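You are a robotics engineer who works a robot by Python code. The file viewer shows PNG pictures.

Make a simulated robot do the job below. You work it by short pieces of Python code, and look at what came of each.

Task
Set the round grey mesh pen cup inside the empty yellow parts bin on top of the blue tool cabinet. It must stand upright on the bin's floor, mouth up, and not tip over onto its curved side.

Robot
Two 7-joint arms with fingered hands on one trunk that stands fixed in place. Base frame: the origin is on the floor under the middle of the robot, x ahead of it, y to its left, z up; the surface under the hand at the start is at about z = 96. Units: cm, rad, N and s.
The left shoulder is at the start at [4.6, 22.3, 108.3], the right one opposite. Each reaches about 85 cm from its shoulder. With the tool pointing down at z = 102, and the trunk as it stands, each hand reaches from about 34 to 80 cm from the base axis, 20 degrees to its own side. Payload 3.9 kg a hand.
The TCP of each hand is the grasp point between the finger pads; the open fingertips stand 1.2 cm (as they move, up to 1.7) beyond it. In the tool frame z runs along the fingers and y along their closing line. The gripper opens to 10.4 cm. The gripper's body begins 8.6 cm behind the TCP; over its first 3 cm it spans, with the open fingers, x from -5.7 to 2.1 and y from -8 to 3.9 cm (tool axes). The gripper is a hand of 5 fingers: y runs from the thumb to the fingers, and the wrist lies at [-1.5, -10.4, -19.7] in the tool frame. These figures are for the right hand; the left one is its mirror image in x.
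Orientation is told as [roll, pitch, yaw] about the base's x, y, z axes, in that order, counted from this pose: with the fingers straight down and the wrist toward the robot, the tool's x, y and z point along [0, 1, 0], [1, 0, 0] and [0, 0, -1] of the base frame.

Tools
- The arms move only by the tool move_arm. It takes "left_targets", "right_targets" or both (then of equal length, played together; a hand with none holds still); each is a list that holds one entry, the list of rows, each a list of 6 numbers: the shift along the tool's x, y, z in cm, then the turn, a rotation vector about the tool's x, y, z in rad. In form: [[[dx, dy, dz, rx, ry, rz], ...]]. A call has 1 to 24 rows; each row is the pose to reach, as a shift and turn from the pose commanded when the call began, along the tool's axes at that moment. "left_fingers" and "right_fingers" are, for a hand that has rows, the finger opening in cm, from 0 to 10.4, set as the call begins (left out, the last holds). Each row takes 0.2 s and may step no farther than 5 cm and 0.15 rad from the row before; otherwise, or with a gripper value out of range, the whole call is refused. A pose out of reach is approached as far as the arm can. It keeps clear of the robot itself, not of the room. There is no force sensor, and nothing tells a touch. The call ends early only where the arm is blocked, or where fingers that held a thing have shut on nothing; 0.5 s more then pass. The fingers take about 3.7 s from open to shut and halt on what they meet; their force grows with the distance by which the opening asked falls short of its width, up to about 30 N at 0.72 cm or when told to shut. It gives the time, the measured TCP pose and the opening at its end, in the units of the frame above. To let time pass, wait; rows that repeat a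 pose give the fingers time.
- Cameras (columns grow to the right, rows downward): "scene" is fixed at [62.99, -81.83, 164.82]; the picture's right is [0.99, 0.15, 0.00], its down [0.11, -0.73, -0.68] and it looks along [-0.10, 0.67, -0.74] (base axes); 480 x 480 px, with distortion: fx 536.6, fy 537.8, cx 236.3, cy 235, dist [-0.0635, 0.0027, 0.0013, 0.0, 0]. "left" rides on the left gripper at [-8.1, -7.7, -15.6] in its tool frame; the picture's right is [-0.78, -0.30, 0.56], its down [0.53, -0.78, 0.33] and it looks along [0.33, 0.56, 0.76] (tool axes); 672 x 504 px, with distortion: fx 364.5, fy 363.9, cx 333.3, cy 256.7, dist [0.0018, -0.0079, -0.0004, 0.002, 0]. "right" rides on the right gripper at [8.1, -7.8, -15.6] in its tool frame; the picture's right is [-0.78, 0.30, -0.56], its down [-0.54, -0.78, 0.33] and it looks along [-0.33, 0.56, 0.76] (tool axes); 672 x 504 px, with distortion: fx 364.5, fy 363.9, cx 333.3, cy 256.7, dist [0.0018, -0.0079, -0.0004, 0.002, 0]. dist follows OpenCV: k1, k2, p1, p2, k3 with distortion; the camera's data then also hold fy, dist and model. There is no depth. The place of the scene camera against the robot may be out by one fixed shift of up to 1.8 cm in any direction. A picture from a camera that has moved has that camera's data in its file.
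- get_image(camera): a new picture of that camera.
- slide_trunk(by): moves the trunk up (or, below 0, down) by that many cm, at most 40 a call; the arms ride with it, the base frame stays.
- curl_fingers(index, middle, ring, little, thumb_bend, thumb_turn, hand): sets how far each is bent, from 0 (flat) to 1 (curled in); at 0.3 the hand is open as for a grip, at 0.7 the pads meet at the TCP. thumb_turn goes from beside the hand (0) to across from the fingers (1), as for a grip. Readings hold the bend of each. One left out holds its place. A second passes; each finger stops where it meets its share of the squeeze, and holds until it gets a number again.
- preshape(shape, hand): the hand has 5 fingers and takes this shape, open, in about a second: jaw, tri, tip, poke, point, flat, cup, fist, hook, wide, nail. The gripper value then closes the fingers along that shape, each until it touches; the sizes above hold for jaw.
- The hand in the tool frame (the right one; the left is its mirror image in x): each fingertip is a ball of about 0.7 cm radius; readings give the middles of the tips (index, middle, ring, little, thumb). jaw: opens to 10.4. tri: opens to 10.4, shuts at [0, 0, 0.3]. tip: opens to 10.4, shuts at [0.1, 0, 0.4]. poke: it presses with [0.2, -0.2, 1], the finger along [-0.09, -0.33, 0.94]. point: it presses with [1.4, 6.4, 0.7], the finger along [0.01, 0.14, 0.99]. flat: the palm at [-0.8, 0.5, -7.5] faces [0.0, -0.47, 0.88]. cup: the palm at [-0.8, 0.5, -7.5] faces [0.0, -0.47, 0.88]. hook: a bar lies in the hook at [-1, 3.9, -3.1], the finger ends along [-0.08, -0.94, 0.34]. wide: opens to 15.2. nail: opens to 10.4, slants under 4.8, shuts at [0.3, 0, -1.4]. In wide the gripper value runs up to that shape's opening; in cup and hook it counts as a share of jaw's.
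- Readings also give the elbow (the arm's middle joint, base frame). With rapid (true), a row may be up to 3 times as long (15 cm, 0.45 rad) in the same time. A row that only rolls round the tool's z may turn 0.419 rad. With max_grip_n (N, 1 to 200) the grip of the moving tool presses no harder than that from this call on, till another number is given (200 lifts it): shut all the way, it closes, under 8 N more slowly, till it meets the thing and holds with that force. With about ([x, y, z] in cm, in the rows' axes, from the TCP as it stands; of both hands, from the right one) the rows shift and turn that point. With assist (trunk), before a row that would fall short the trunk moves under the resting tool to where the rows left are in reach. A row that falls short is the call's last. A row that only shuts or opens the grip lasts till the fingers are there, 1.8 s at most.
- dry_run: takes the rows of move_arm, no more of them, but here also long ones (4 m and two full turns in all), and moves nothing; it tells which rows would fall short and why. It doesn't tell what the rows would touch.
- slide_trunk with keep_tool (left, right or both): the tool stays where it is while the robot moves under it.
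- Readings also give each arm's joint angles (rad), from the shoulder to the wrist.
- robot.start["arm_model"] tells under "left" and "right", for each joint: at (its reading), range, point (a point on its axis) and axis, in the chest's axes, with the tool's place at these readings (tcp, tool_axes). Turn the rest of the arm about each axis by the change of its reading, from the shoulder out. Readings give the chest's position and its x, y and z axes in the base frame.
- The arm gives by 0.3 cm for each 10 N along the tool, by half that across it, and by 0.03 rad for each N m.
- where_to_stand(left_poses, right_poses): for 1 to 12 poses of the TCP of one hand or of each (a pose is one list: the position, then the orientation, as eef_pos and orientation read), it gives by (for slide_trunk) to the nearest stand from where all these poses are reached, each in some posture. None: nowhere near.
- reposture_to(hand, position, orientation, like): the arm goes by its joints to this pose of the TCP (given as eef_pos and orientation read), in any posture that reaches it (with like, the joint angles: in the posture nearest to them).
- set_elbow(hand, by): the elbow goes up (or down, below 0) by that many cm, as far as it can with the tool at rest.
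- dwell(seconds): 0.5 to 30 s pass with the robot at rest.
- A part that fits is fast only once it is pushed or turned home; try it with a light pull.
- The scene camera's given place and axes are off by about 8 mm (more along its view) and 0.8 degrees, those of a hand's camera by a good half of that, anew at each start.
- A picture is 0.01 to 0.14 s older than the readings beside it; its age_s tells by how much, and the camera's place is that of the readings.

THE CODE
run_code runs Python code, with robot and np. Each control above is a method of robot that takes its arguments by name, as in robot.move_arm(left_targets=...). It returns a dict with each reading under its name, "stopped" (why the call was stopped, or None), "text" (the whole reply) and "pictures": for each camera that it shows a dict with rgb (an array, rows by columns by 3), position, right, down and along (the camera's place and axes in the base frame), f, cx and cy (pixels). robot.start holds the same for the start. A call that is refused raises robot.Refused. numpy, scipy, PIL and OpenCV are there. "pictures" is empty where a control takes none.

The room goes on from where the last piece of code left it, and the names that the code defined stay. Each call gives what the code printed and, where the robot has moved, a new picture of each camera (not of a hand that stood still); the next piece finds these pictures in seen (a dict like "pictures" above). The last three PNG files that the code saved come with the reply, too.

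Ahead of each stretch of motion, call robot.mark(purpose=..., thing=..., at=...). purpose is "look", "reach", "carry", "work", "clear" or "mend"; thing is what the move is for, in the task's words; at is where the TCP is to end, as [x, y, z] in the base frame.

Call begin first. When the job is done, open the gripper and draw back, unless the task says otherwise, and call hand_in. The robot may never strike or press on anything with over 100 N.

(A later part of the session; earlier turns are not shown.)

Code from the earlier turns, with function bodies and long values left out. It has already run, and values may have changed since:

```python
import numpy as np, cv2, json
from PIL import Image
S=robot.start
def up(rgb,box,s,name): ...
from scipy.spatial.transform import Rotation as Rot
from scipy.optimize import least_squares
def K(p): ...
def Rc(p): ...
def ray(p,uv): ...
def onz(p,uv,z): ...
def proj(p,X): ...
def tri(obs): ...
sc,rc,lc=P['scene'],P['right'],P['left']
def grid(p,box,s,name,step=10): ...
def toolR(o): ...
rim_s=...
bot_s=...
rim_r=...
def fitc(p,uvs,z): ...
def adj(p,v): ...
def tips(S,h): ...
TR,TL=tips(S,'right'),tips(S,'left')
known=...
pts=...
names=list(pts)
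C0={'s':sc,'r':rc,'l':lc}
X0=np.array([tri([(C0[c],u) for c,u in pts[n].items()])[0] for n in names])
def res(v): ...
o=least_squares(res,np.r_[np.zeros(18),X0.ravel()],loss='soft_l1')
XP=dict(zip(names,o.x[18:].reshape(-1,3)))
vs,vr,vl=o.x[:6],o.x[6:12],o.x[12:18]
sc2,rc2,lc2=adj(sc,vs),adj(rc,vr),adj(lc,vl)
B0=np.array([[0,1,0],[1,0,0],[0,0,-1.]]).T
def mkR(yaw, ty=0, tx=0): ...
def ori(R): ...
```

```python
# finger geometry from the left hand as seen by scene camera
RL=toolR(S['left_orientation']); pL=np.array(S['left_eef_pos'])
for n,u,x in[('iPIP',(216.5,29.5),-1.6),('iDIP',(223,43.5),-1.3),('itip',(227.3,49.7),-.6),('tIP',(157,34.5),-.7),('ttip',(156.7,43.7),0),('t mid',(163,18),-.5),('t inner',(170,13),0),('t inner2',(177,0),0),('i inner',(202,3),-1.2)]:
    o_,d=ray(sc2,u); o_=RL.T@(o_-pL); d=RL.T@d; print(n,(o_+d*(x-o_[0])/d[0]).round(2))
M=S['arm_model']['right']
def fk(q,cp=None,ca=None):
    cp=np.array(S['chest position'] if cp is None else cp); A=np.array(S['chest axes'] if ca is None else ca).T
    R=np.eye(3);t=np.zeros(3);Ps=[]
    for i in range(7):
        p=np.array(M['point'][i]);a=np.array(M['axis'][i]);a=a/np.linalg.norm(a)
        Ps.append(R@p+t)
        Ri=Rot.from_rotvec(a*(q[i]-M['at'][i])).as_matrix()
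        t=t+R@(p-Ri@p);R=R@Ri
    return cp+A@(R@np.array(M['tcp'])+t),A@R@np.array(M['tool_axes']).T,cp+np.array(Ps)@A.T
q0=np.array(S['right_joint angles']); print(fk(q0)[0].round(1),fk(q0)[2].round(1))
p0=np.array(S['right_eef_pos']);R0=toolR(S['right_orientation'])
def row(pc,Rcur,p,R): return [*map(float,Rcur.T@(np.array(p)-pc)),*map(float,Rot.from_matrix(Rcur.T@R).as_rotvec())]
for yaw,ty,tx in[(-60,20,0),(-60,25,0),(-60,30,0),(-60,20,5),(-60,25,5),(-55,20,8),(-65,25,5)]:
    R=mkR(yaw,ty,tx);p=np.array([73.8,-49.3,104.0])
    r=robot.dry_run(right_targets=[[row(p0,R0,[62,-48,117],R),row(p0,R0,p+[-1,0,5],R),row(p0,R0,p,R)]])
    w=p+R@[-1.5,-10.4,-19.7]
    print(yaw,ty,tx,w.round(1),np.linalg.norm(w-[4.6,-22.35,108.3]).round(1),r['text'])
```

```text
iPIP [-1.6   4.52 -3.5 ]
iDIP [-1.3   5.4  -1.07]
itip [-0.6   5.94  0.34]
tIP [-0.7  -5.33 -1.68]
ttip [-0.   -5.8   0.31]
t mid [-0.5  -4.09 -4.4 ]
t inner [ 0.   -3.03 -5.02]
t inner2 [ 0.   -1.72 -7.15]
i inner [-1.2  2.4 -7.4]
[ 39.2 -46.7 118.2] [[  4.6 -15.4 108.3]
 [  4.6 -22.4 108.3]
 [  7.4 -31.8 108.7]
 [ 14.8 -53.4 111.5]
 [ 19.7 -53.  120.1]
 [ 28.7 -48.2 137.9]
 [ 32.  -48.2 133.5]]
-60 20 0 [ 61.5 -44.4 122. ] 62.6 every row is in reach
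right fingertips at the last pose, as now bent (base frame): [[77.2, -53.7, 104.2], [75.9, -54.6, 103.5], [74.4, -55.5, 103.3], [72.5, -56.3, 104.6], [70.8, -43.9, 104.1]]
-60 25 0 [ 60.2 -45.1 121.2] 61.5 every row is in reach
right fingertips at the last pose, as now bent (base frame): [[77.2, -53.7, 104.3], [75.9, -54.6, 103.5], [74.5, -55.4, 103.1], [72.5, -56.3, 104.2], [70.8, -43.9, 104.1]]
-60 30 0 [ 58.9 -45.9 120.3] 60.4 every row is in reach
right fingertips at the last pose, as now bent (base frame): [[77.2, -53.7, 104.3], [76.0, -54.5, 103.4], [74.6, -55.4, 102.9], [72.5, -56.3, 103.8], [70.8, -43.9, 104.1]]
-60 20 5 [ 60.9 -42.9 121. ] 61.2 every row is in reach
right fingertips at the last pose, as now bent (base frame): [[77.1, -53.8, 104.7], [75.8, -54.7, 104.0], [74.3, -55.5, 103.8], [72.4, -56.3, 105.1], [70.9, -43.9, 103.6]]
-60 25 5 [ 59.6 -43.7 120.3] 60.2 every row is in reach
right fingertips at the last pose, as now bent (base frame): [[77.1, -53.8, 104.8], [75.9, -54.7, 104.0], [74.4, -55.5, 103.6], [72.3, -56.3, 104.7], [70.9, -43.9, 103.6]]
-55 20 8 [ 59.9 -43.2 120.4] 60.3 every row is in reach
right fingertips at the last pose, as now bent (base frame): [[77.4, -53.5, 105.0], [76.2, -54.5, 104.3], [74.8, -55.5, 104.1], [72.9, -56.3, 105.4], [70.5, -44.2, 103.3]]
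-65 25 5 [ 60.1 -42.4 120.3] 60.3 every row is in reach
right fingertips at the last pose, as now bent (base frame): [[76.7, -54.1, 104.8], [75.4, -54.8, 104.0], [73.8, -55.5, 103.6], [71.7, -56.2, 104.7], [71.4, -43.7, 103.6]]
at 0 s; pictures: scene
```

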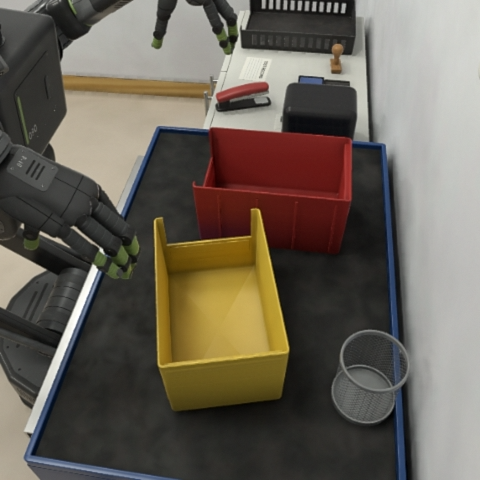

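```python
from scipy.spatial.transform import Slerp
from scipy.special import comb
cur={'p':p0.copy(),'R':R0.copy()}
def bez(C,s):
    C=np.array(C,float);n=len(C)-1
    return sum(comb(n,i)*((1-s)**(n-i)*s**i)[:,None]*C[i] for i in range(n+1))
def plan(ctrl,R,n,rot=(0,1)):
    s=np.linspace(0,1,400);Q=bez([cur['p']]+list(ctrl),s)
    L=np.r_[0,np.cumsum(np.linalg.norm(np.diff(Q,axis=0),axis=1))];L/=L[-1]
    t=np.arange(1,n+1)/n;e=0.75*(1-np.cos(np.pi*t))/2+0.25*t
    ps=np.array([np.interp(e,L,Q[:,k]) for k in range(3)]).T
    a=np.clip((e-rot[0])/(rot[1]-rot[0]),0,1)
    Rs=Slerp([0,1],Rot.from_matrix([cur['R'],R]))(a).as_matrix()
    return ps,Rs,[row(cur['p'],cur['R'],p,r) for p,r in zip(ps,Rs)]
def show(r):
    for k in('stopped','t','right_eef_pos','right_orientation','right_gripper_width','right_bend','right_fingertips','right_joint angles','right_elbow','chest position'): print(k,r.get(k))
def go(pl,**kw):
    r=robot.move_arm(right_targets=[pl[2]],**kw); cur['p']=pl[0][-1].copy();cur['R']=pl[1][-1].copy(); show(r); print('cmd',cur['p'].round(2),ori(cur['R']).round(3)); return r
RG=mkR(-65,22,2); pre=np.array([73.0,-49.6,108.6])
pl=plan([[55,-48,118],[69,-49.6,118],pre],RG,16,rot=(0,0.95))
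print(pl[0].round(1))
d=robot.dry_run(right_targets=[pl[2]+[row(p0,R0,[74.4,-49.1,103.8],RG)]]);print(d['text'])
if 'every row is in reach' in d['text']:
    robot.mark(purpose='reach',thing='round grey mesh pen cup',at=[74.4,-49.1,103.9])
    r1=go(pl)
```

```text
[[ 40.3 -47.  118. ]
 [ 41.6 -47.1 118. ]
 [ 43.5 -47.3 118. ]
 [ 45.8 -47.4 117.9]
 [ 48.4 -47.6 117.9]
 [ 51.4 -47.9 117.8]
 [ 54.5 -48.1 117.6]
 [ 57.8 -48.4 117.3]
 [ 61.  -48.7 116.7]
 [ 64.  -49.  115.9]
 [ 66.8 -49.2 114.8]
 [ 69.1 -49.4 113.5]
 [ 70.8 -49.5 112. ]
 [ 72.  -49.6 110.5]
 [ 72.6 -49.6 109.4]
 [ 73.  -49.6 108.6]]
every row is in reach
right fingertips at the last pose, as now bent (base frame): [[77.3, -53.8, 104.2], [76.0, -54.6, 103.5], [74.4, -55.3, 103.2], [72.4, -56.0, 104.4], [71.9, -43.5, 103.7]]
stopped None
t 4.4
right_eef_pos [73.01, -49.34, 108.86]
right_orientation [0.388, -0.037, -1.137]
right_gripper_width 10.36
right_bend [0.3, 0.3, 0.3, 0.3, 0.3, 0.97]
right_fingertips [[0.62, 5.82, 0.35], [-1.08, 5.88, 0.38], [-2.8, 5.93, 0.05], [-4.33, 5.72, -1.97], [0.0, -5.84, 0.18]]
right_joint angles [1.866, 0.564, -0.983, 0.552, 0.625, -1.367, 1.11]
right_elbow [32.79, -38.35, 113.47]
chest position [0.96, -0.23, 108.5]
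cmd [ 73.  -49.6 108.6] [ 0.384 -0.034 -1.141]
at 4 s; pictures: scene, right
```

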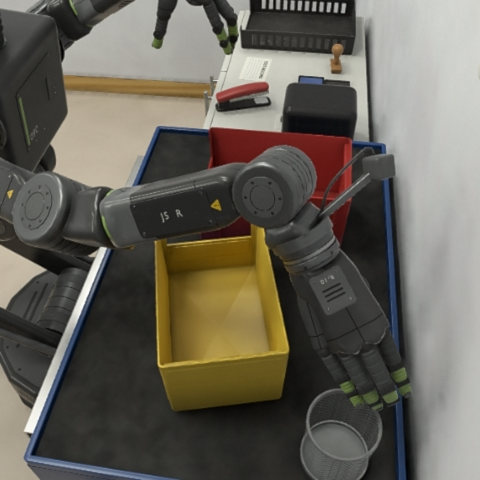

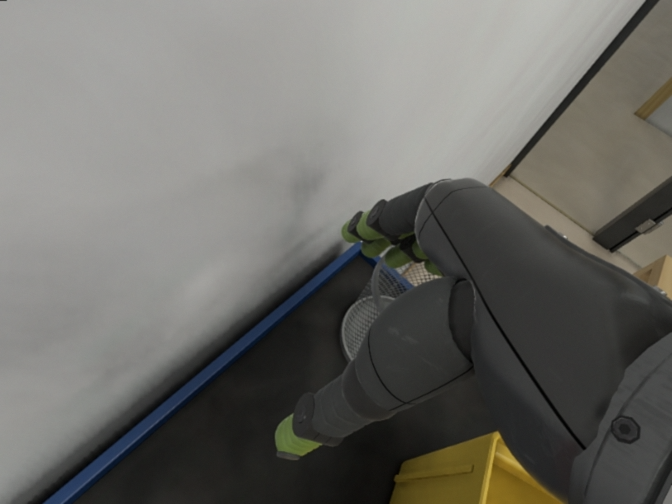

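```python
g=robot.get_image(camera='scene'); s1=g['pictures']['scene']
g2=robot.get_image(camera='right'); h1=g2['pictures']['right']
print(g['text']); 
grid(s1,(280,340,420,480),8,'a.png',5)
grid(h1,(320,220,460,380),7,'b.png',5)
grid(seen['scene'],(280,340,420,480),8,'c.png',5)
print(tips(r1,'right').round(1)); print(proj(sc2,tips(r1,'right')).round(1))
```

```text
taken
[[ 76.1 -54.3 109. ]
 [ 74.7 -55.1 108.3]
 [ 73.2 -55.8 108. ]
 [ 71.1 -56.5 109.3]
 [ 70.6 -44.  108.5]]
[[404.6 386.5]
 [390.6 394.2]
 [375.8 400.7]
 [358.1 399. ]
 [352.8 305.1]]
at 4 s; pictures: a.png, b.png, c.png
```

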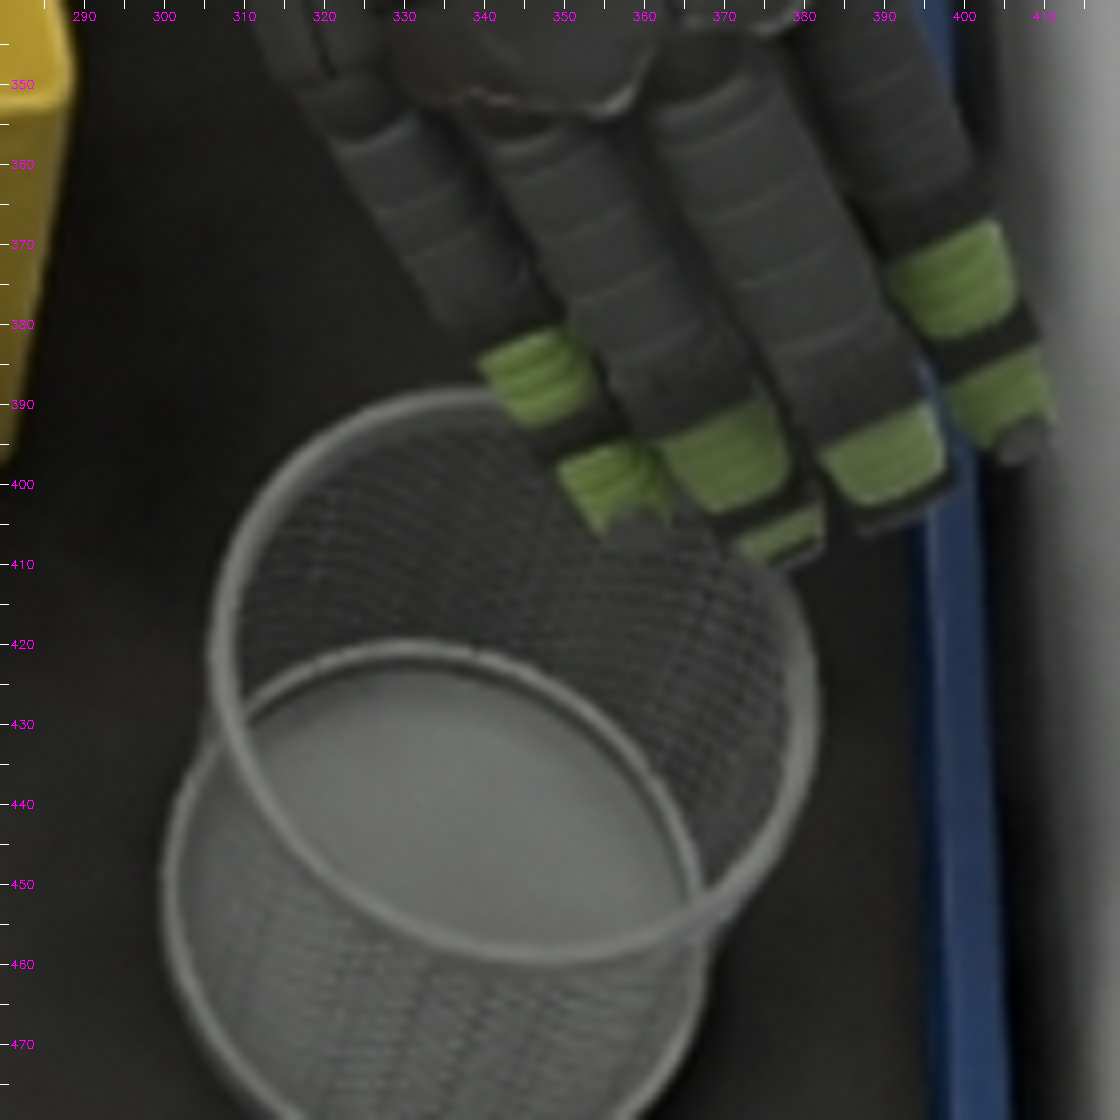

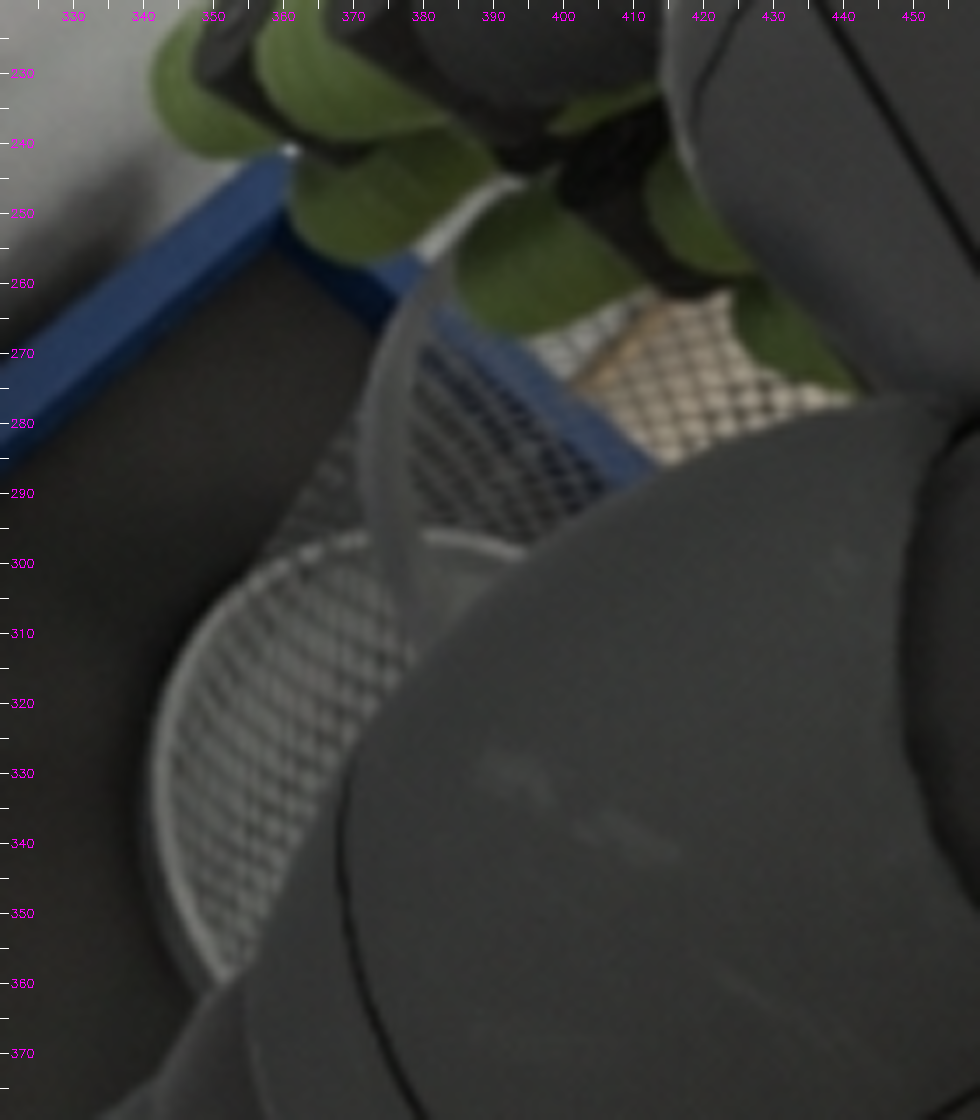

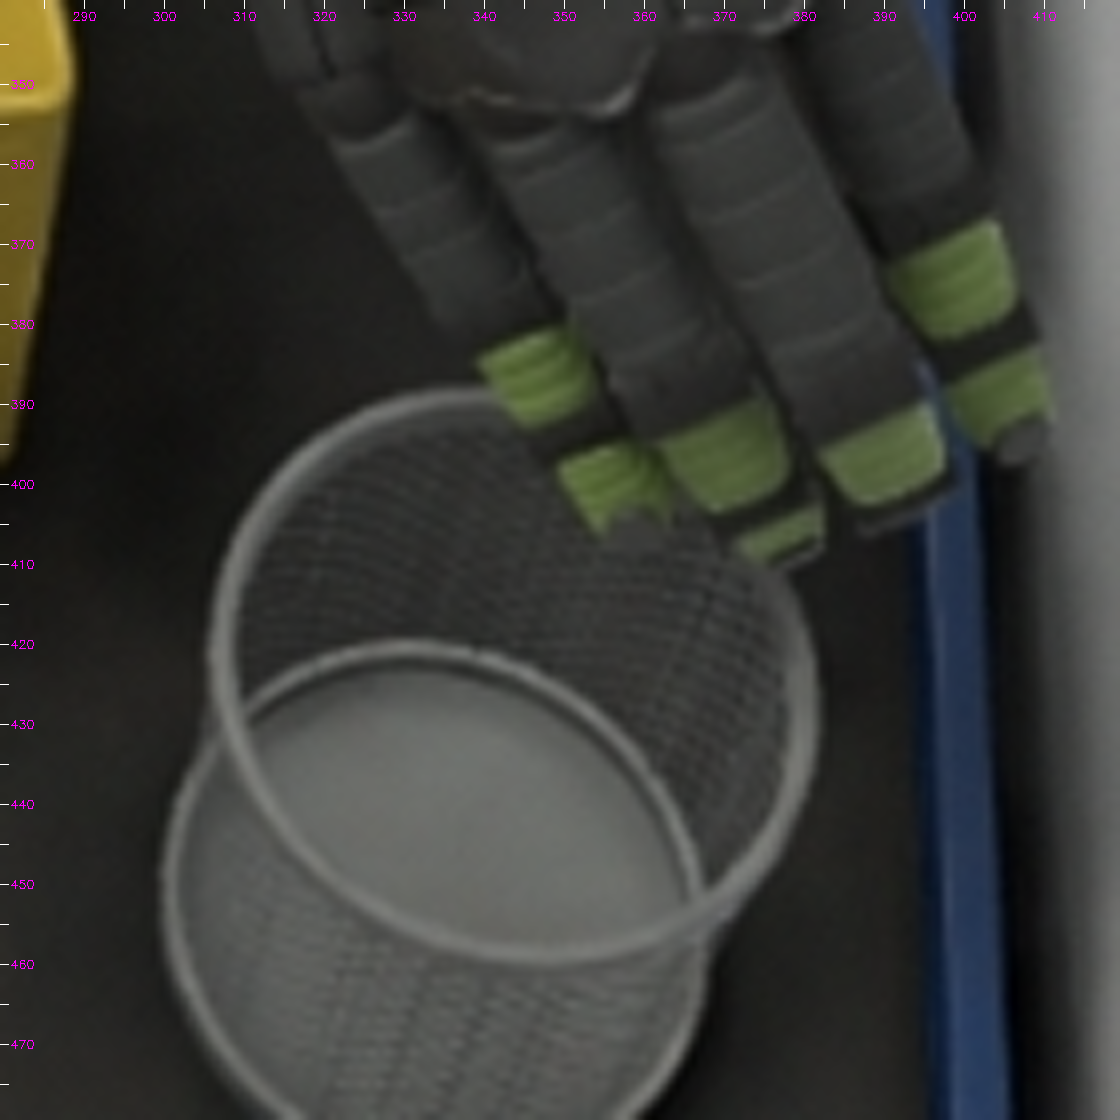

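```python
rim_s1=np.array([(470,397),(385,412),(300,468),(245,550),(221,650),(240,750),(295,845),(385,917),(480,948),(560,953),(660,930),(740,880),(790,790),(803,710),(790,620)])/8-.5+[280,340]
bot_s1=np.array([(270,700),(330,662),(410,648),(500,665),(590,722),(660,805),(692,885),(700,960),(680,1045),(640,1102),(285,1112),(215,1030),(178,950),(170,880),(185,800)])/8-.5+[280,340]
rim_h1=np.array([(440,268),(405,335),(385,420),(385,500),(402,590)])/7-.5+[320,220]
bot_h1=np.array([(520,552),(450,537),(350,541),(270,575),(205,640),(168,720),(160,790),(178,880),(225,970)])/7-.5+[320,220]
h1a=adj(h1,vr)
for z in(105,105.5,106): print(z,fitc(sc2,rim_s1,z))
for z in(96.3,96.8,97.3): print(z,fitc(sc2,bot_s1,z),fitc(h1a,bot_h1,z))
# joint fit
def cres(p,uvs,c,z,r):
    Q=np.array([onz(p,u,z) for u in uvs])[:,:2]; return list((np.linalg.norm(Q-c,axis=1)-r)/0.15)
T1=tips(r1,'right')
def res2(w):
    v=w[:-8];c0,c1,zt,zb,rt,rb=w[-8:-6],w[-6:-4],*w[-4:]
    s_,r_,h_=adj(sc,v[:6]),adj(rc,v[6:12]),adj(h1,v[6:12])
    r=list(res(v))+cres(s_,rim_s,c0,zt,rt)+cres(s_,bot_s,c0,zb,rb)+cres(r_,rim_r,c0,zt,rt)+cres(s_,rim_s1,c1,zt,rt)+cres(s_,bot_s1,c1,zb,rb)+cres(h_,rim_h1,c1,zt,rt)+cres(h_,bot_h1,c1,zb,rb)
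    for i,u in[(0,(404.5,389)),(3,(357,400.5))]: r+=list((proj(s_,T1[i])[0]-u)/1.5)
    return np.array(r)
o2=least_squares(res2,np.r_[o.x,73.6,-49.4,70,-56,105.5,96.8,4,4],loss='soft_l1')
print(o2.x[-8:].round(2),o2.x[:18].reshape(3,6).round(3),np.abs(o2.fun).max())
vs,vr=o2.x[:6],o2.x[6:12]; sc2=adj(sc,vs); XP=dict(zip(names,o2.x[18:-8].reshape(-1,3)))
for n in names[:7]: print(n,XP[n].round(2))
cup=o2.x[-6:-4]
for yaw,ty,tx in[(-65,22,2),(-55,22,2),(-50,22,4),(-60,25,3),(-45,20,5),(-55,20,5)]:
    R=mkR(yaw,ty,tx);hx=np.array([-np.sin(np.radians(yaw)),np.cos(np.radians(yaw))]);p=np.r_[cup+0.8*hx,103.8]
    r=robot.dry_run(right_targets=[[row(cur['p'],cur['R'],p+[-.7,0,4.6],R),row(cur['p'],cur['R'],p,R)]])
    w=p+R@[-1.5,-10.4,-19.7]
    print(yaw,ty,tx,p.round(2),w.round(1),np.linalg.norm(w-[4.8,-22.3,108.1]).round(1),r['text'])
```

```text
105 (array([ 70.15, -57.42,   3.98]), np.float64(0.033))
105.5 (array([ 70.09, -57.64,   3.94]), np.float64(0.033))
106 (array([ 70.03, -57.86,   3.91]), np.float64(0.032))
96.3 (array([ 70.16, -57.5 ,   4.01]), np.float64(0.042)) (array([ 69.92, -57.96,   4.06]), np.float64(0.023))
96.8 (array([ 70.1 , -57.69,   3.98]), np.float64(0.042)) (array([ 69.94, -57.67,   3.99]), np.float64(0.022))
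97.3 (array([ 70.05, -57.88,   3.95]), np.float64(0.042)) (array([ 69.95, -57.38,   3.92]), np.float64(0.022))
[ 73.55 -49.28  70.03 -57.57 105.63  97.01   3.93   3.97] [[-1.090e-01  2.582e+00  1.417e+00  3.000e-03  1.200e-02 -1.300e-02]
 [ 4.200e-02  4.160e-01  1.230e-01 -3.000e-03  1.000e-03 -8.000e-03]
 [ 6.100e-02 -9.000e-03  4.000e-03  4.000e-03  1.000e-03 -1.000e-03]] 1.98650069492368
yFL [ 43.28 -32.79 108.47]
yFR [ 57.2  -29.04 108.46]
yNR [ 63.3  -51.16 108.47]
yNL [ 49.31 -54.99 108.46]
yfloorFR [ 57.01 -29.87  96.68]
ybotNL [ 49.42 -54.58  96.13]
cNL [ 33.14 -63.57  96.83]
-65 22 2 [ 70.75 -57.23 103.8 ] [ 58.2 -50.9 121.1] 62.0 every row is in reach
right fingertips at the last pose, as now bent (base frame): [[73.7, -62.0, 104.2], [72.3, -62.7, 103.5], [70.8, -63.5, 103.2], [68.8, -64.1, 104.4], [68.3, -51.6, 103.7]]
-55 22 2 [ 70.68 -57.11 103.8 ] [ 57.2 -53.  121.1] 62.2 every row is in reach
right fingertips at the last pose, as now bent (base frame): [[74.4, -61.3, 104.2], [73.2, -62.2, 103.5], [71.8, -63.2, 103.2], [70.0, -64.2, 104.4], [67.3, -52.0, 103.7]]
-50 22 4 [ 70.64 -57.06 103.8 ] [ 56.5 -53.6 120.7] 61.8 every row is in reach
right fingertips at the last pose, as now bent (base frame): [[74.7, -60.9, 104.4], [73.6, -62.0, 103.7], [72.3, -63.1, 103.5], [70.5, -64.2, 104.6], [66.9, -52.2, 103.5]]
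-60 25 3 [ 70.72 -57.17 103.8 ] [ 56.8 -52.1 120.5] 61.2 every row is in reach
right fingertips at the last pose, as now bent (base frame): [[74.1, -61.6, 104.4], [72.8, -62.5, 103.6], [71.3, -63.4, 103.2], [69.3, -64.2, 104.3], [67.8, -51.8, 103.6]]
-45 20 5 [ 70.59 -57.01 103.8 ] [ 56.5 -54.2 120.8] 62.0 every row is in reach
right fingertips at the last pose, as now bent (base frame): [[75.0, -60.4, 104.5], [74.0, -61.6, 103.9], [72.8, -62.9, 103.6], [71.1, -64.1, 104.9], [66.5, -52.5, 103.4]]
-55 20 5 [ 70.68 -57.11 103.8 ] [ 57.3 -51.8 120.8] 61.5 every row is in reach
right fingertips at the last pose, as now bent (base frame): [[74.4, -61.3, 104.5], [73.2, -62.3, 103.8], [71.8, -63.3, 103.6], [69.9, -64.2, 104.9], [67.3, -52.0, 103.4]]
at 4 s; pictures: scene
```

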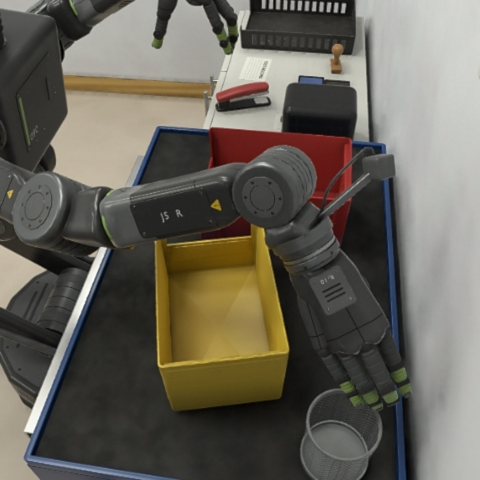

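```python
cur['p']=np.array(r1['right_eef_pos']);cur['R']=toolR(r1['right_orientation'])
yaw=-62;RG=mkR(yaw,22,2.5);hx=np.array([-np.sin(np.radians(yaw)),np.cos(np.radians(yaw))])
G=np.r_[cup+0.8*hx,103.8]
pl=plan([[71.2,-54,109.0],G+[-.5,-.1,5.2],G+[-.4,-.2,3.9]],RG,7)
print(G,pl[0].round(1))
d=robot.dry_run(right_targets=[pl[2]]);print(d['text'])
if 'every row is in reach' in d['text']:
    robot.mark(purpose='reach',thing='round grey mesh pen cup',at=[float(x) for x in G.round(1)])
    r2=go(pl)
def circ(c,z,r,n=60):
    a=np.linspace(0,2*np.pi,n,endpoint=False);return np.c_[c[0]+r*np.cos(a),c[1]+r*np.sin(a),np.full(n,z)]
def over(p,box,s,name,sets):
    grid(p,box,s,name,5);im=np.array(Image.open(name))
    for X in sets:
        for u in proj(p,X): cv2.circle(im,(int((u[0]-box[0]+.5)*s),int((u[1]-box[1]+.5)*s)),2,(255,0,0),-1)
    Image.fromarray(im).save(name)
s2=adj(robot.get_image(camera='scene')['pictures']['scene'],vs);h2=adj(robot.get_image(camera='right')['pictures']['right'],vr)
sets=[circ(cup,105.63,3.93),circ(cup,97.01,3.97),tips(r2,'right')]
over(s2,(280,340,420,480),7,'a.png',sets);over(h2,(220,200,480,480),4,'b.png',sets)
```

```text
[ 70.73521766 -57.19677709 103.8       ] [[ 72.8 -49.9 108.9]
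 [ 72.3 -51.1 108.9]
 [ 71.8 -52.7 108.9]
 [ 71.2 -54.4 108.9]
 [ 70.7 -56.  108.7]
 [ 70.4 -57.1 108.2]
 [ 70.3 -57.4 107.7]]
every row is in reach
right fingertips at the last pose, as now bent (base frame): [[73.4, -62.2, 107.9], [72.1, -63.1, 107.2], [70.6, -63.9, 106.9], [68.6, -64.6, 108.1], [67.5, -52.1, 107.3]]
stopped None
t 6.5
right_eef_pos [70.25, -57.41, 107.81]
right_orientation [0.382, -0.036, -1.096]
right_gripper_width 10.36
right_bend [0.3, 0.3, 0.3, 0.3, 0.3, 0.97]
right_fingertips [[0.62, 5.82, 0.35], [-1.08, 5.88, 0.38], [-2.8, 5.93, 0.05], [-4.33, 5.72, -1.97], [0.0, -5.84, 0.18]]
right_joint angles [1.873, 0.658, -0.92, 0.442, 0.667, -1.264, 0.887]
right_elbow [31.15, -41.11, 113.95]
chest position [0.94, -0.27, 108.5]
cmd [ 70.34 -57.4  107.7 ] [ 0.384 -0.043 -1.09 ]
at 6 s; pictures: scene, right, a.png, b.png
```

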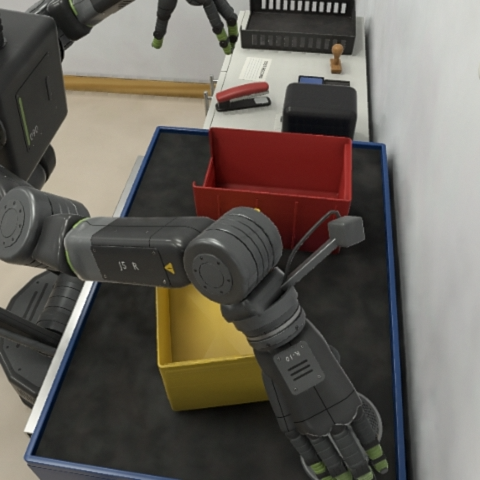

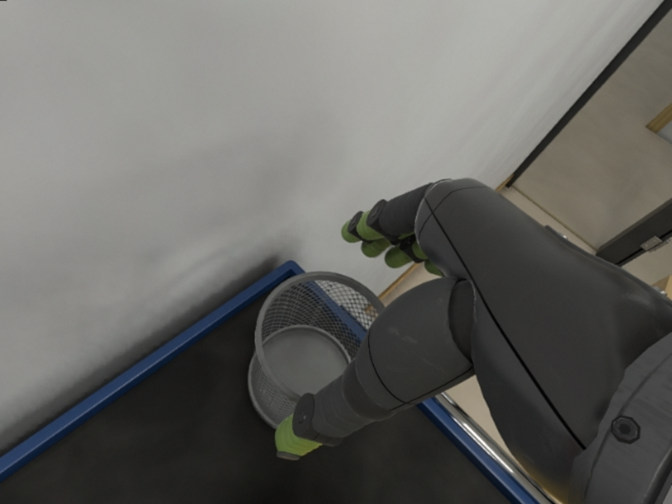

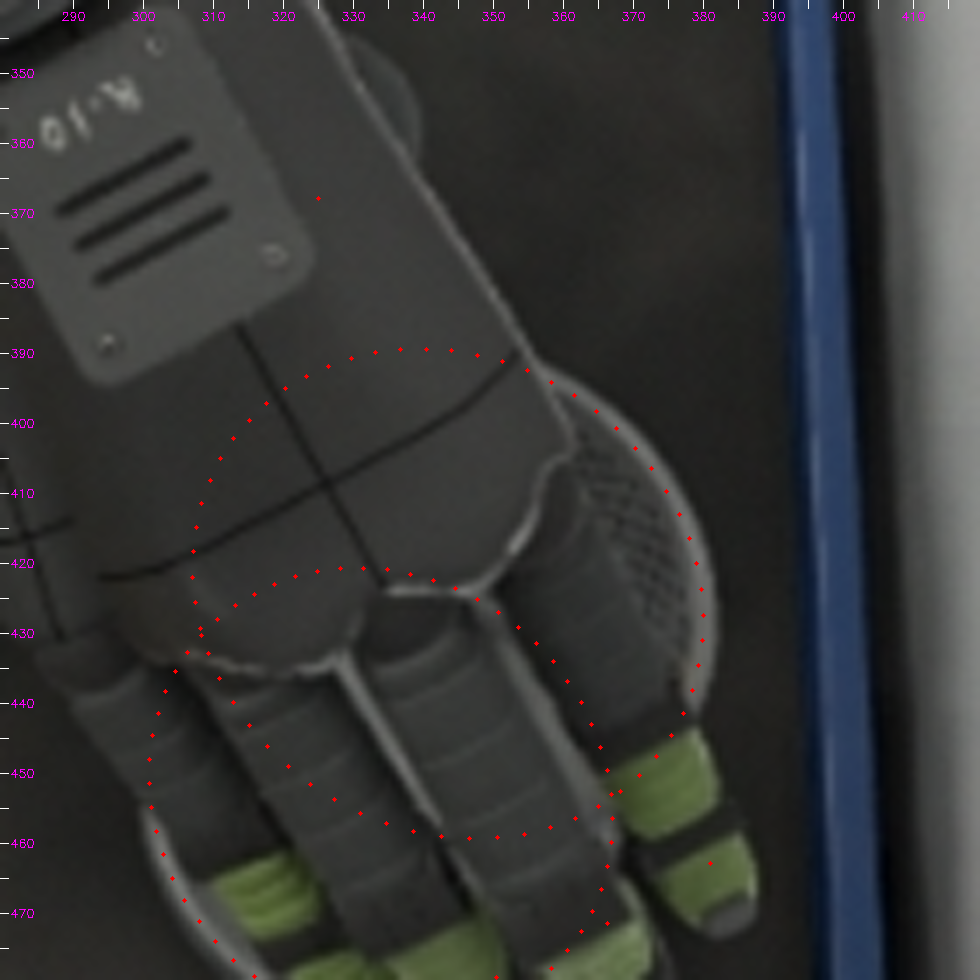

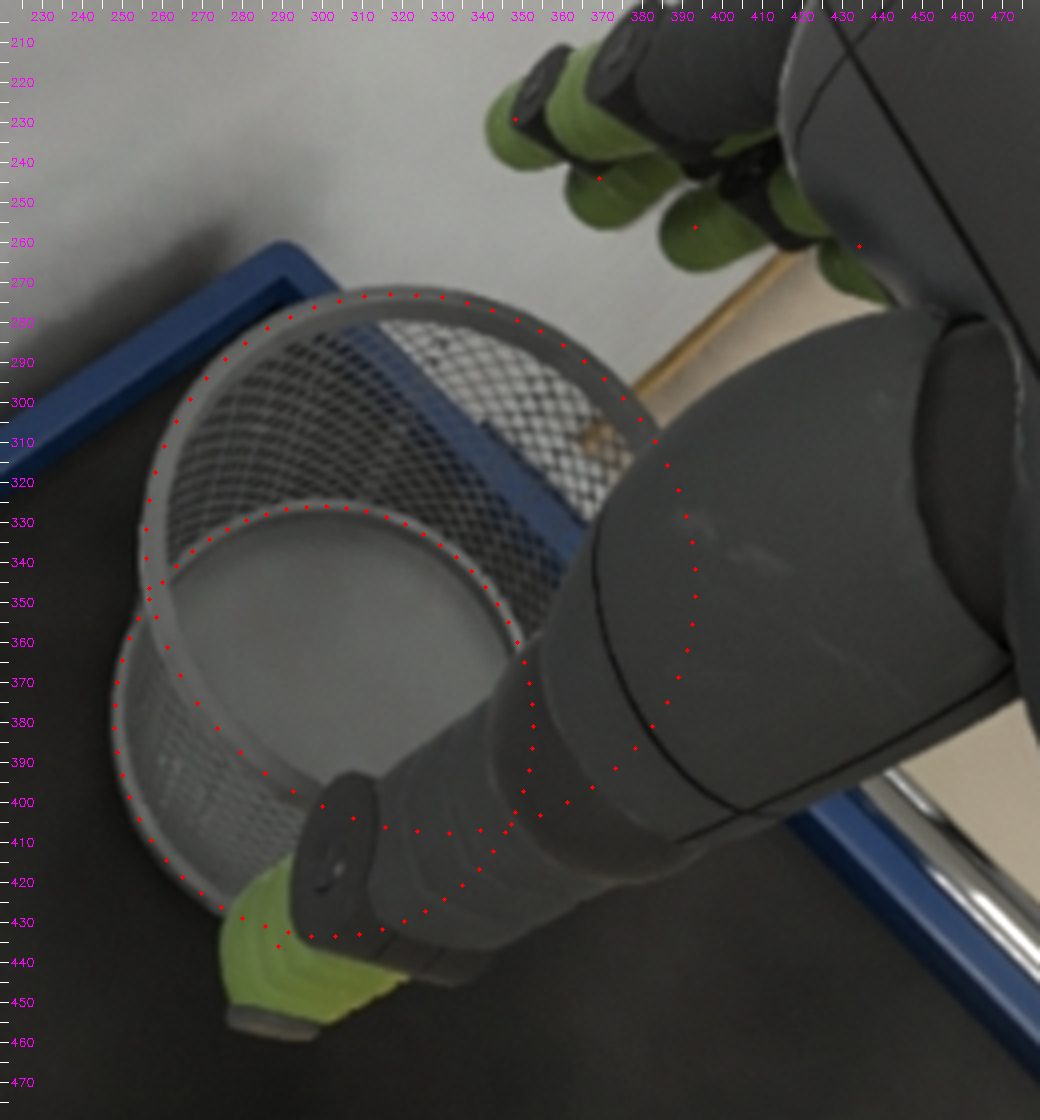

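```python
pl=plan([G+[0,0,1.5],G],RG,5)
r3=go(pl)
s3=adj(robot.get_image(camera='scene')['pictures']['scene'],vs);h3=adj(robot.get_image(camera='right')['pictures']['right'],vr)
sets=[circ(cup,105.63,3.93),circ(cup,97.01,3.97),tips(r3,'right')]
over(s3,(280,340,420,480),6,'a.png',sets);over(h3,(220,180,480,480),3,'b.png',sets)
print((tips(r3,'right')-[*cup,105.7]).round(2))
```

```text
stopped None
t 7.8
right_eef_pos [70.65, -57.32, 103.71]
right_orientation [0.383, -0.039, -1.095]
right_gripper_width 10.36
right_bend [0.3, 0.3, 0.3, 0.3, 0.3, 0.97]
right_fingertips [[0.62, 5.82, 0.35], [-1.08, 5.88, 0.38], [-2.8, 5.93, 0.05], [-4.33, 5.72, -1.97], [0.0, -5.84, 0.18]]
right_joint angles [1.758, 0.709, -0.899, 0.564, 0.672, -1.246, 0.953]
right_elbow [30.77, -42.15, 110.85]
chest position [0.96, -0.27, 108.5]
cmd [ 70.74 -57.2  103.8 ] [ 0.384 -0.043 -1.09 ]
[[ 3.91 -4.6  -1.86]
 [ 2.56 -5.39 -2.52]
 [ 1.06 -6.23 -2.85]
 [-0.99 -7.   -1.56]
 [-1.99  5.46 -2.38]]
at 8 s; pictures: scene, right, a.png, b.png
```

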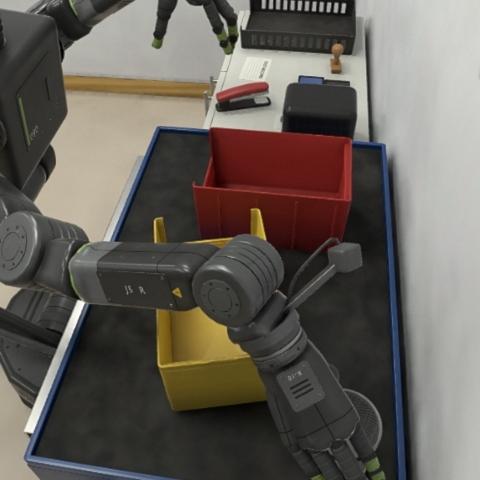

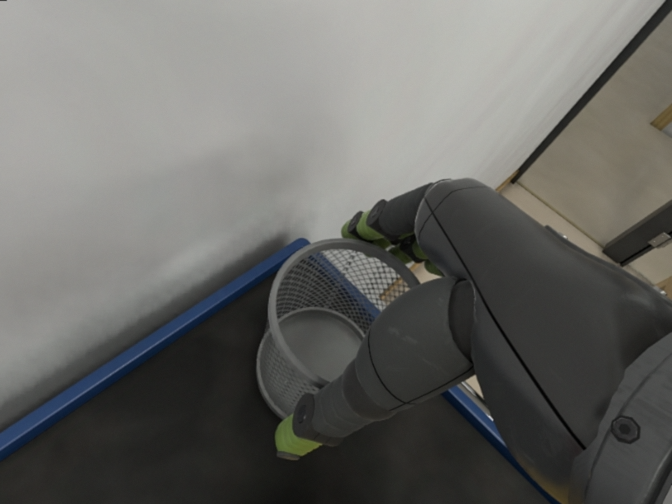

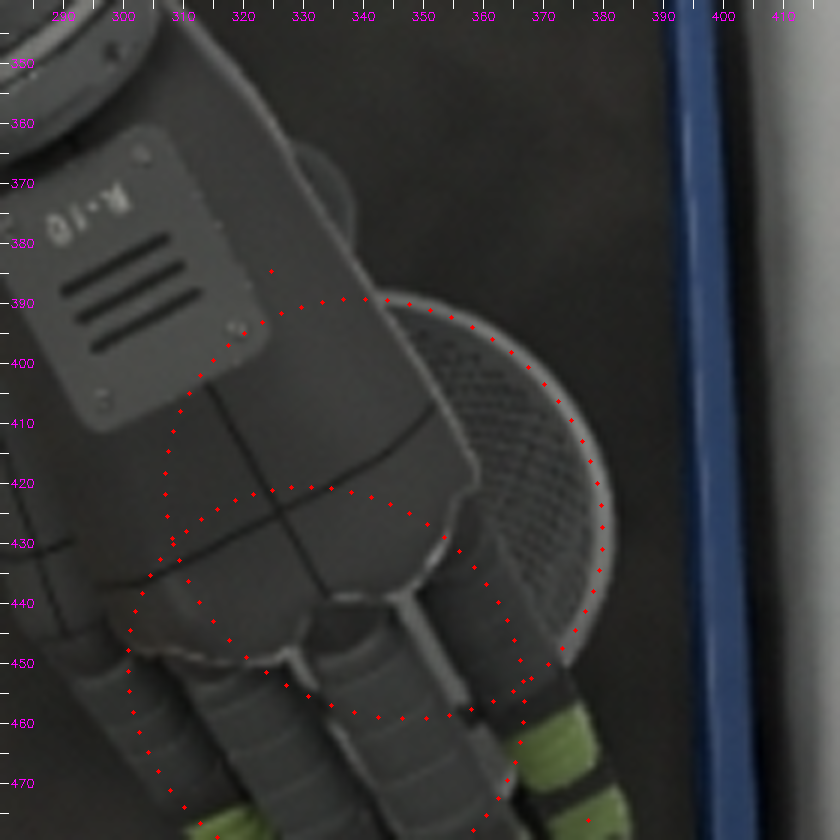

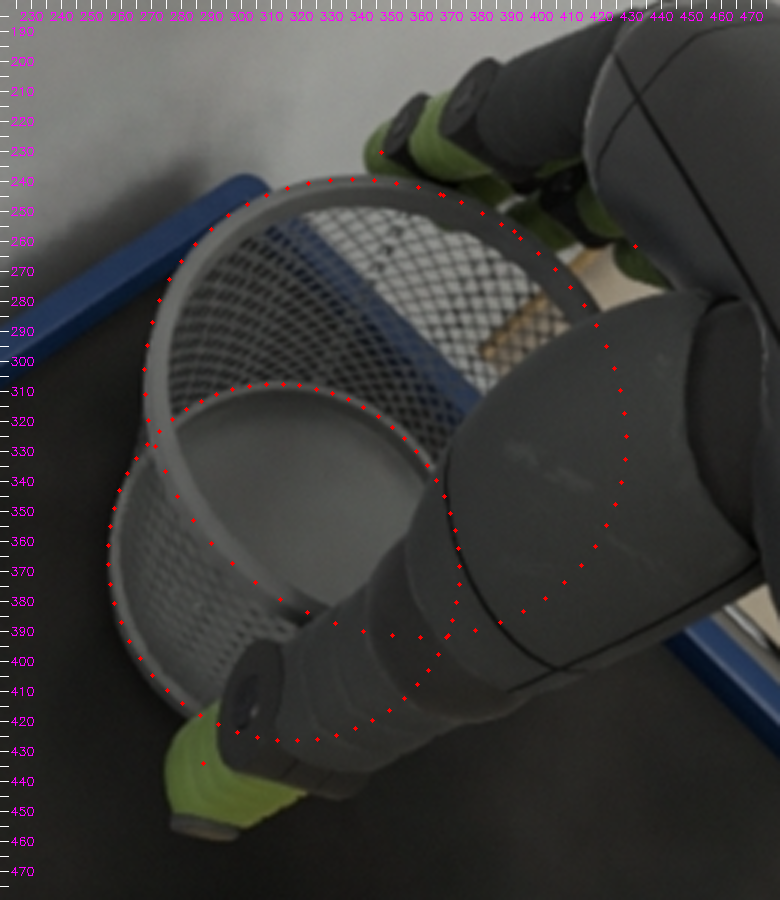

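```python
r4=robot.move_arm(right_targets=[[[0,0,0,0,0,0]]],right_fingers=6.8,max_grip_n=10);show(r4)
s4=adj(robot.get_image(camera='scene')['pictures']['scene'],vs);h4=adj(robot.get_image(camera='right')['pictures']['right'],vr)
sets=[circ(cup,105.63,3.93),circ(cup,97.01,3.97),tips(r4,'right')]
over(s4,(280,340,420,480),6,'a.png',sets);over(h4,(220,180,480,480),3,'b.png',sets)
print((tips(r4,'right')-[*cup,105.7]).round(2),np.linalg.norm(tips(r4,'right')[:,:2]-cup,axis=1).round(2));print(r4['text'])
```

```text
stopped None
t 8.9
right_eef_pos [70.65, -57.33, 103.71]
right_orientation [0.382, -0.036, -1.096]
right_gripper_width 7.39
right_bend [0.42, 0.4, 0.44, 0.45, 0.42, 0.99]
right_fingertips [[0.59, 4.3, 0.44], [-1.07, 4.59, 0.42], [-2.72, 4.13, 0.04], [-4.18, 4.11, -1.16], [0.0, -4.31, 0.28]]
right_joint angles [1.759, 0.709, -0.899, 0.562, 0.674, -1.246, 0.951]
right_elbow [30.7, -42.48, 110.85]
chest position [0.96, -0.27, 108.5]
[[ 3.22 -3.26 -2.02]
 [ 1.99 -4.24 -2.61]
 [ 0.29 -4.61 -2.89]
 [-1.33 -5.4  -2.32]
 [-1.25  4.11 -2.4 ]] [4.58 4.69 4.62 5.56 4.3 ]
t: 8.9
left_eef_pos: [43.56, -4.41, 119.82]
left_orientation: [0.004, 0.004, 0.0]
left_gripper_width: 10.36
left_shape: jaw
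left_bend: [0.3, 0.3, 0.3, 0.3, 0.3, 0.97]
left_fingertips: [[-0.6, 5.79, 0.32], [1.03, 5.97, 0.39], [2.76, 6.02, -0.06], [4.28, 5.64, -1.93], [0.03, -5.86, 0.23]]
left_joint angles: [2.183, 0.091, -1.087, 1.491, 1.353, -2.016, 1.312]
left_elbow: [33.17, 23.17, 124.03]
right_eef_pos: [70.65, -57.33, 103.71]
right_orientation: [0.382, -0.036, -1.096]
right_gripper_width: 7.39
right_shape: jaw
right_bend: [0.42, 0.4, 0.44, 0.45, 0.42, 0.99]
right_fingertips: [[0.59, 4.3, 0.44], [-1.07, 4.59, 0.42], [-2.72, 4.13, 0.04], [-4.18, 4.11, -1.16], [0.0, -4.31, 0.28]]
right_joint angles: [1.759, 0.709, -0.899, 0.562, 0.674, -1.246, 0.951]
right_elbow: [30.7, -42.48, 110.85]
right joints allow a turn about the tool's z of: [0.175, -0.873]
trunk travel left (down, up): [-20.4, 18.7]
chest position: [0.96, -0.27, 108.5]
chest axes: [[0.9914, 0.0003, -0.1309], [0.0, 1.0, 0.0021], [0.1309, -0.0021, 0.9914]]
at 9 s; pictures: scene, right, a.png, b.png
```

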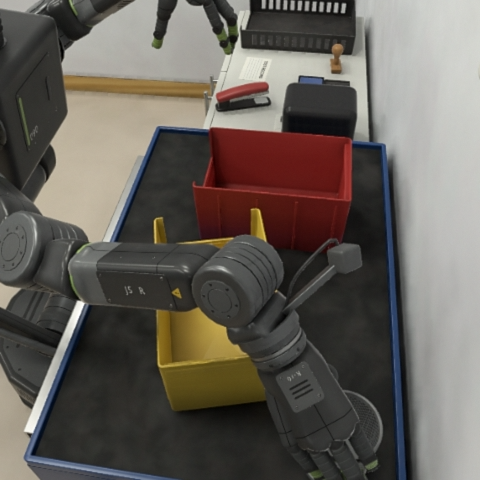

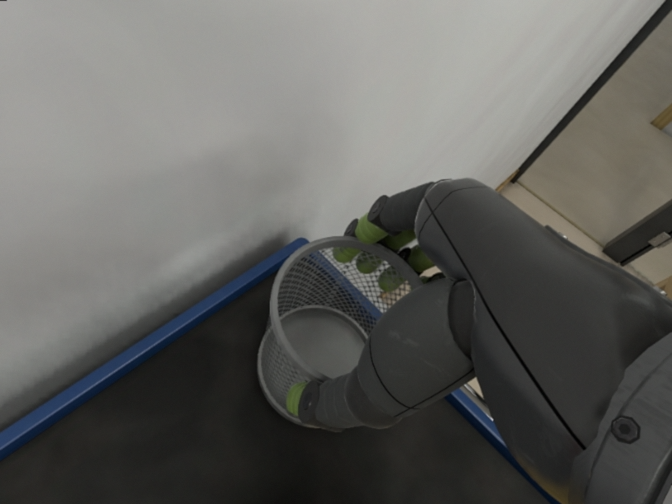

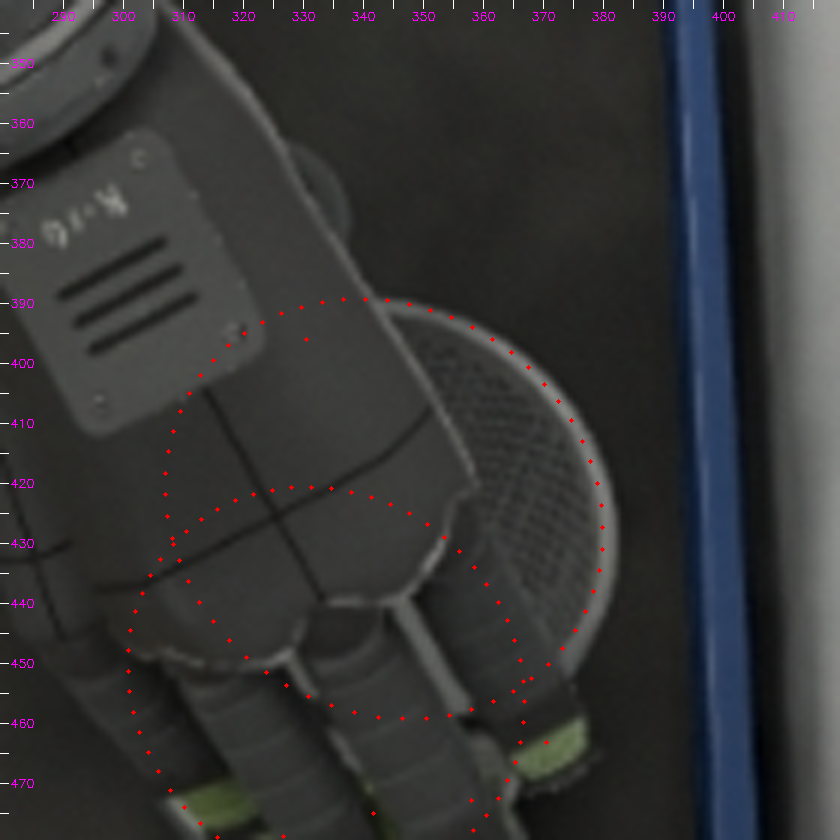

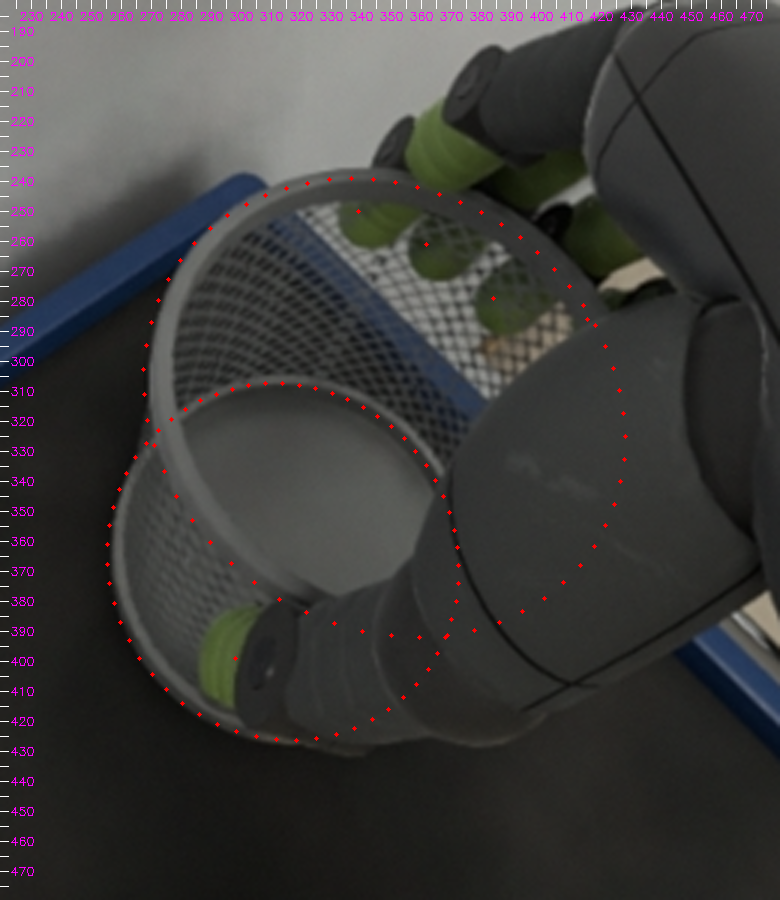

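```python
cupg=cup+[0.07,-0.13]
Rg=toolR(r4['right_orientation']);pg=np.array(r4['right_eef_pos'])
Cor=np.array([XP[n][:2] for n in('yFL','yFR','yNR','yNL')]);bc=Cor.mean(0)
bu=(Cor[1]-Cor[0]+Cor[2]-Cor[3]);bw=np.linalg.norm(bu)/2;bu/=2*bw;bv=np.array([-bu[1],bu[0]]);bl=np.linalg.norm(Cor[0]-Cor[3]+Cor[1]-Cor[2])/2
print(bc,bu,bw,bl)
cupT=(np.r_[circ(cupg,96.0,4.1),circ(cupg,100.8,4.0),circ(cupg,105.7,4.1)]-pg)@Rg
def boxd(X):
    q=np.c_[np.abs((X[:,:2]-bc)@bu)-bw/2-.4,np.abs((X[:,:2]-bc)@bv)-bl/2-.2,X[:,2]-108.6]
    return np.linalg.norm(np.maximum(q,0),axis=1).min()
yawP=-45;RP=mkR(yawP,22,2.5);hxP=np.array([-np.sin(np.radians(yawP)),np.cos(np.radians(yawP))])
PL=np.r_[bc+0.7*hxP+0.5*bv,104.2]
L1=G+[-.2,.6,4.0]
plA=plan([G+[0,0,2],L1],RG,4)
save=dict(cur);cur['p']=L1
plB=plan([[70.5,-53.5,116],[71,-48,122.5],[65,-45,122],np.r_[PL[:2]+[1,-.3],121.5],np.r_[PL[:2],118.5]],RP,18,rot=(0.4,0.95));cur.update(save)
for p,R in zip(*plB[:2]): print(p.round(1),round(boxd(p+cupT@R.T),1),np.linalg.norm(p+R@[-1.5,-10.4,-19.7]-[4.8,-22.3,108.1]).round(1))
d=robot.dry_run(right_targets=[plA[2]+[row(cur['p'],cur['R'],p,R) for p,R in zip(*plB[:2])]+[row(cur['p'],cur['R'],PL,RP)]]);print(d['text'])
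if 'every row is in reach' in d['text']:
    robot.mark(purpose='carry',thing='round grey mesh pen cup',at=[float(x) for x in PL.round(1)])
    r5=go(plA)
    def held(r):
        R=toolR(r['right_orientation']);p=np.array(r['right_eef_pos'])
        return [p+((c-pg)@Rg)@R.T for c in(circ(cupg,105.63,3.93),circ(cupg,97.01,3.97))]
    s5=adj(robot.get_image(camera='scene')['pictures']['scene'],vs);h5=adj(robot.get_image(camera='right')['pictures']['right'],vr)
    over(s5,(280,340,420,480),6,'a.png',held(r5));over(h5,(220,180,480,480),3,'b.png',held(r5))
```

```text
[ 53.27245762 -41.99265133] [0.96496822 0.26236679] 14.459121320528727 22.97044488588095
[ 70.5 -56.4 108.4] 4.3 62.4
[ 70.5 -56.  109.3] 4.1 62.5
[ 70.5 -55.4 110.5] 3.7 62.6
[ 70.5 -54.7 112. ] 3.3 62.7
[ 70.4 -53.7 113.7] 2.7 62.8
[ 70.1 -52.5 115.5] 2.1 62.8
[ 69.6 -51.1 117.2] 1.6 62.6
[ 68.6 -49.5 118.9] 2.6 61.9
[ 67.1 -47.9 120.1] 3.7 60.7
[ 65.2 -46.4 120.8] 4.5 59.0
[ 63.1 -45.1 121.1] 4.8 57.2
[ 61.  -44.  121.1] 4.8 55.3
[ 59.1 -43.1 121. ] 4.6 53.4
[ 57.3 -42.4 120.6] 4.3 51.8
[ 55.8 -41.8 120.2] 3.8 50.3
[ 54.7 -41.4 119.6] 3.3 49.1
[ 54.  -41.1 119. ] 2.7 48.1
[ 53.6 -41.  118.5] 2.2 47.5
every row is in reach
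right fingertips at the last pose, as now bent (base frame): [[57.0, -43.6, 104.3], [56.1, -44.9, 103.7], [54.6, -45.7, 103.4], [53.3, -47.0, 104.0], [50.6, -37.8, 103.8]]
stopped None
t 10.2
right_eef_pos [70.4, -56.64, 107.81]
right_orientation [0.38, -0.036, -1.096]
right_gripper_width 7.37
right_bend [0.42, 0.4, 0.44, 0.45, 0.42, 0.99]
right_fingertips [[0.59, 4.3, 0.44], [-1.07, 4.59, 0.42], [-2.79, 4.12, -0.01], [-4.18, 4.11, -1.16], [0.0, -4.31, 0.28]]
right_joint angles [1.859, 0.658, -0.901, 0.482, 0.646, -1.288, 0.909]
right_elbow [31.21, -41.09, 113.81]
chest position [0.96, -0.27, 108.5]
cmd [ 70.54 -56.6  107.8 ] [ 0.384 -0.043 -1.09 ]
at 10 s; pictures: scene, right, a.png, b.png
```

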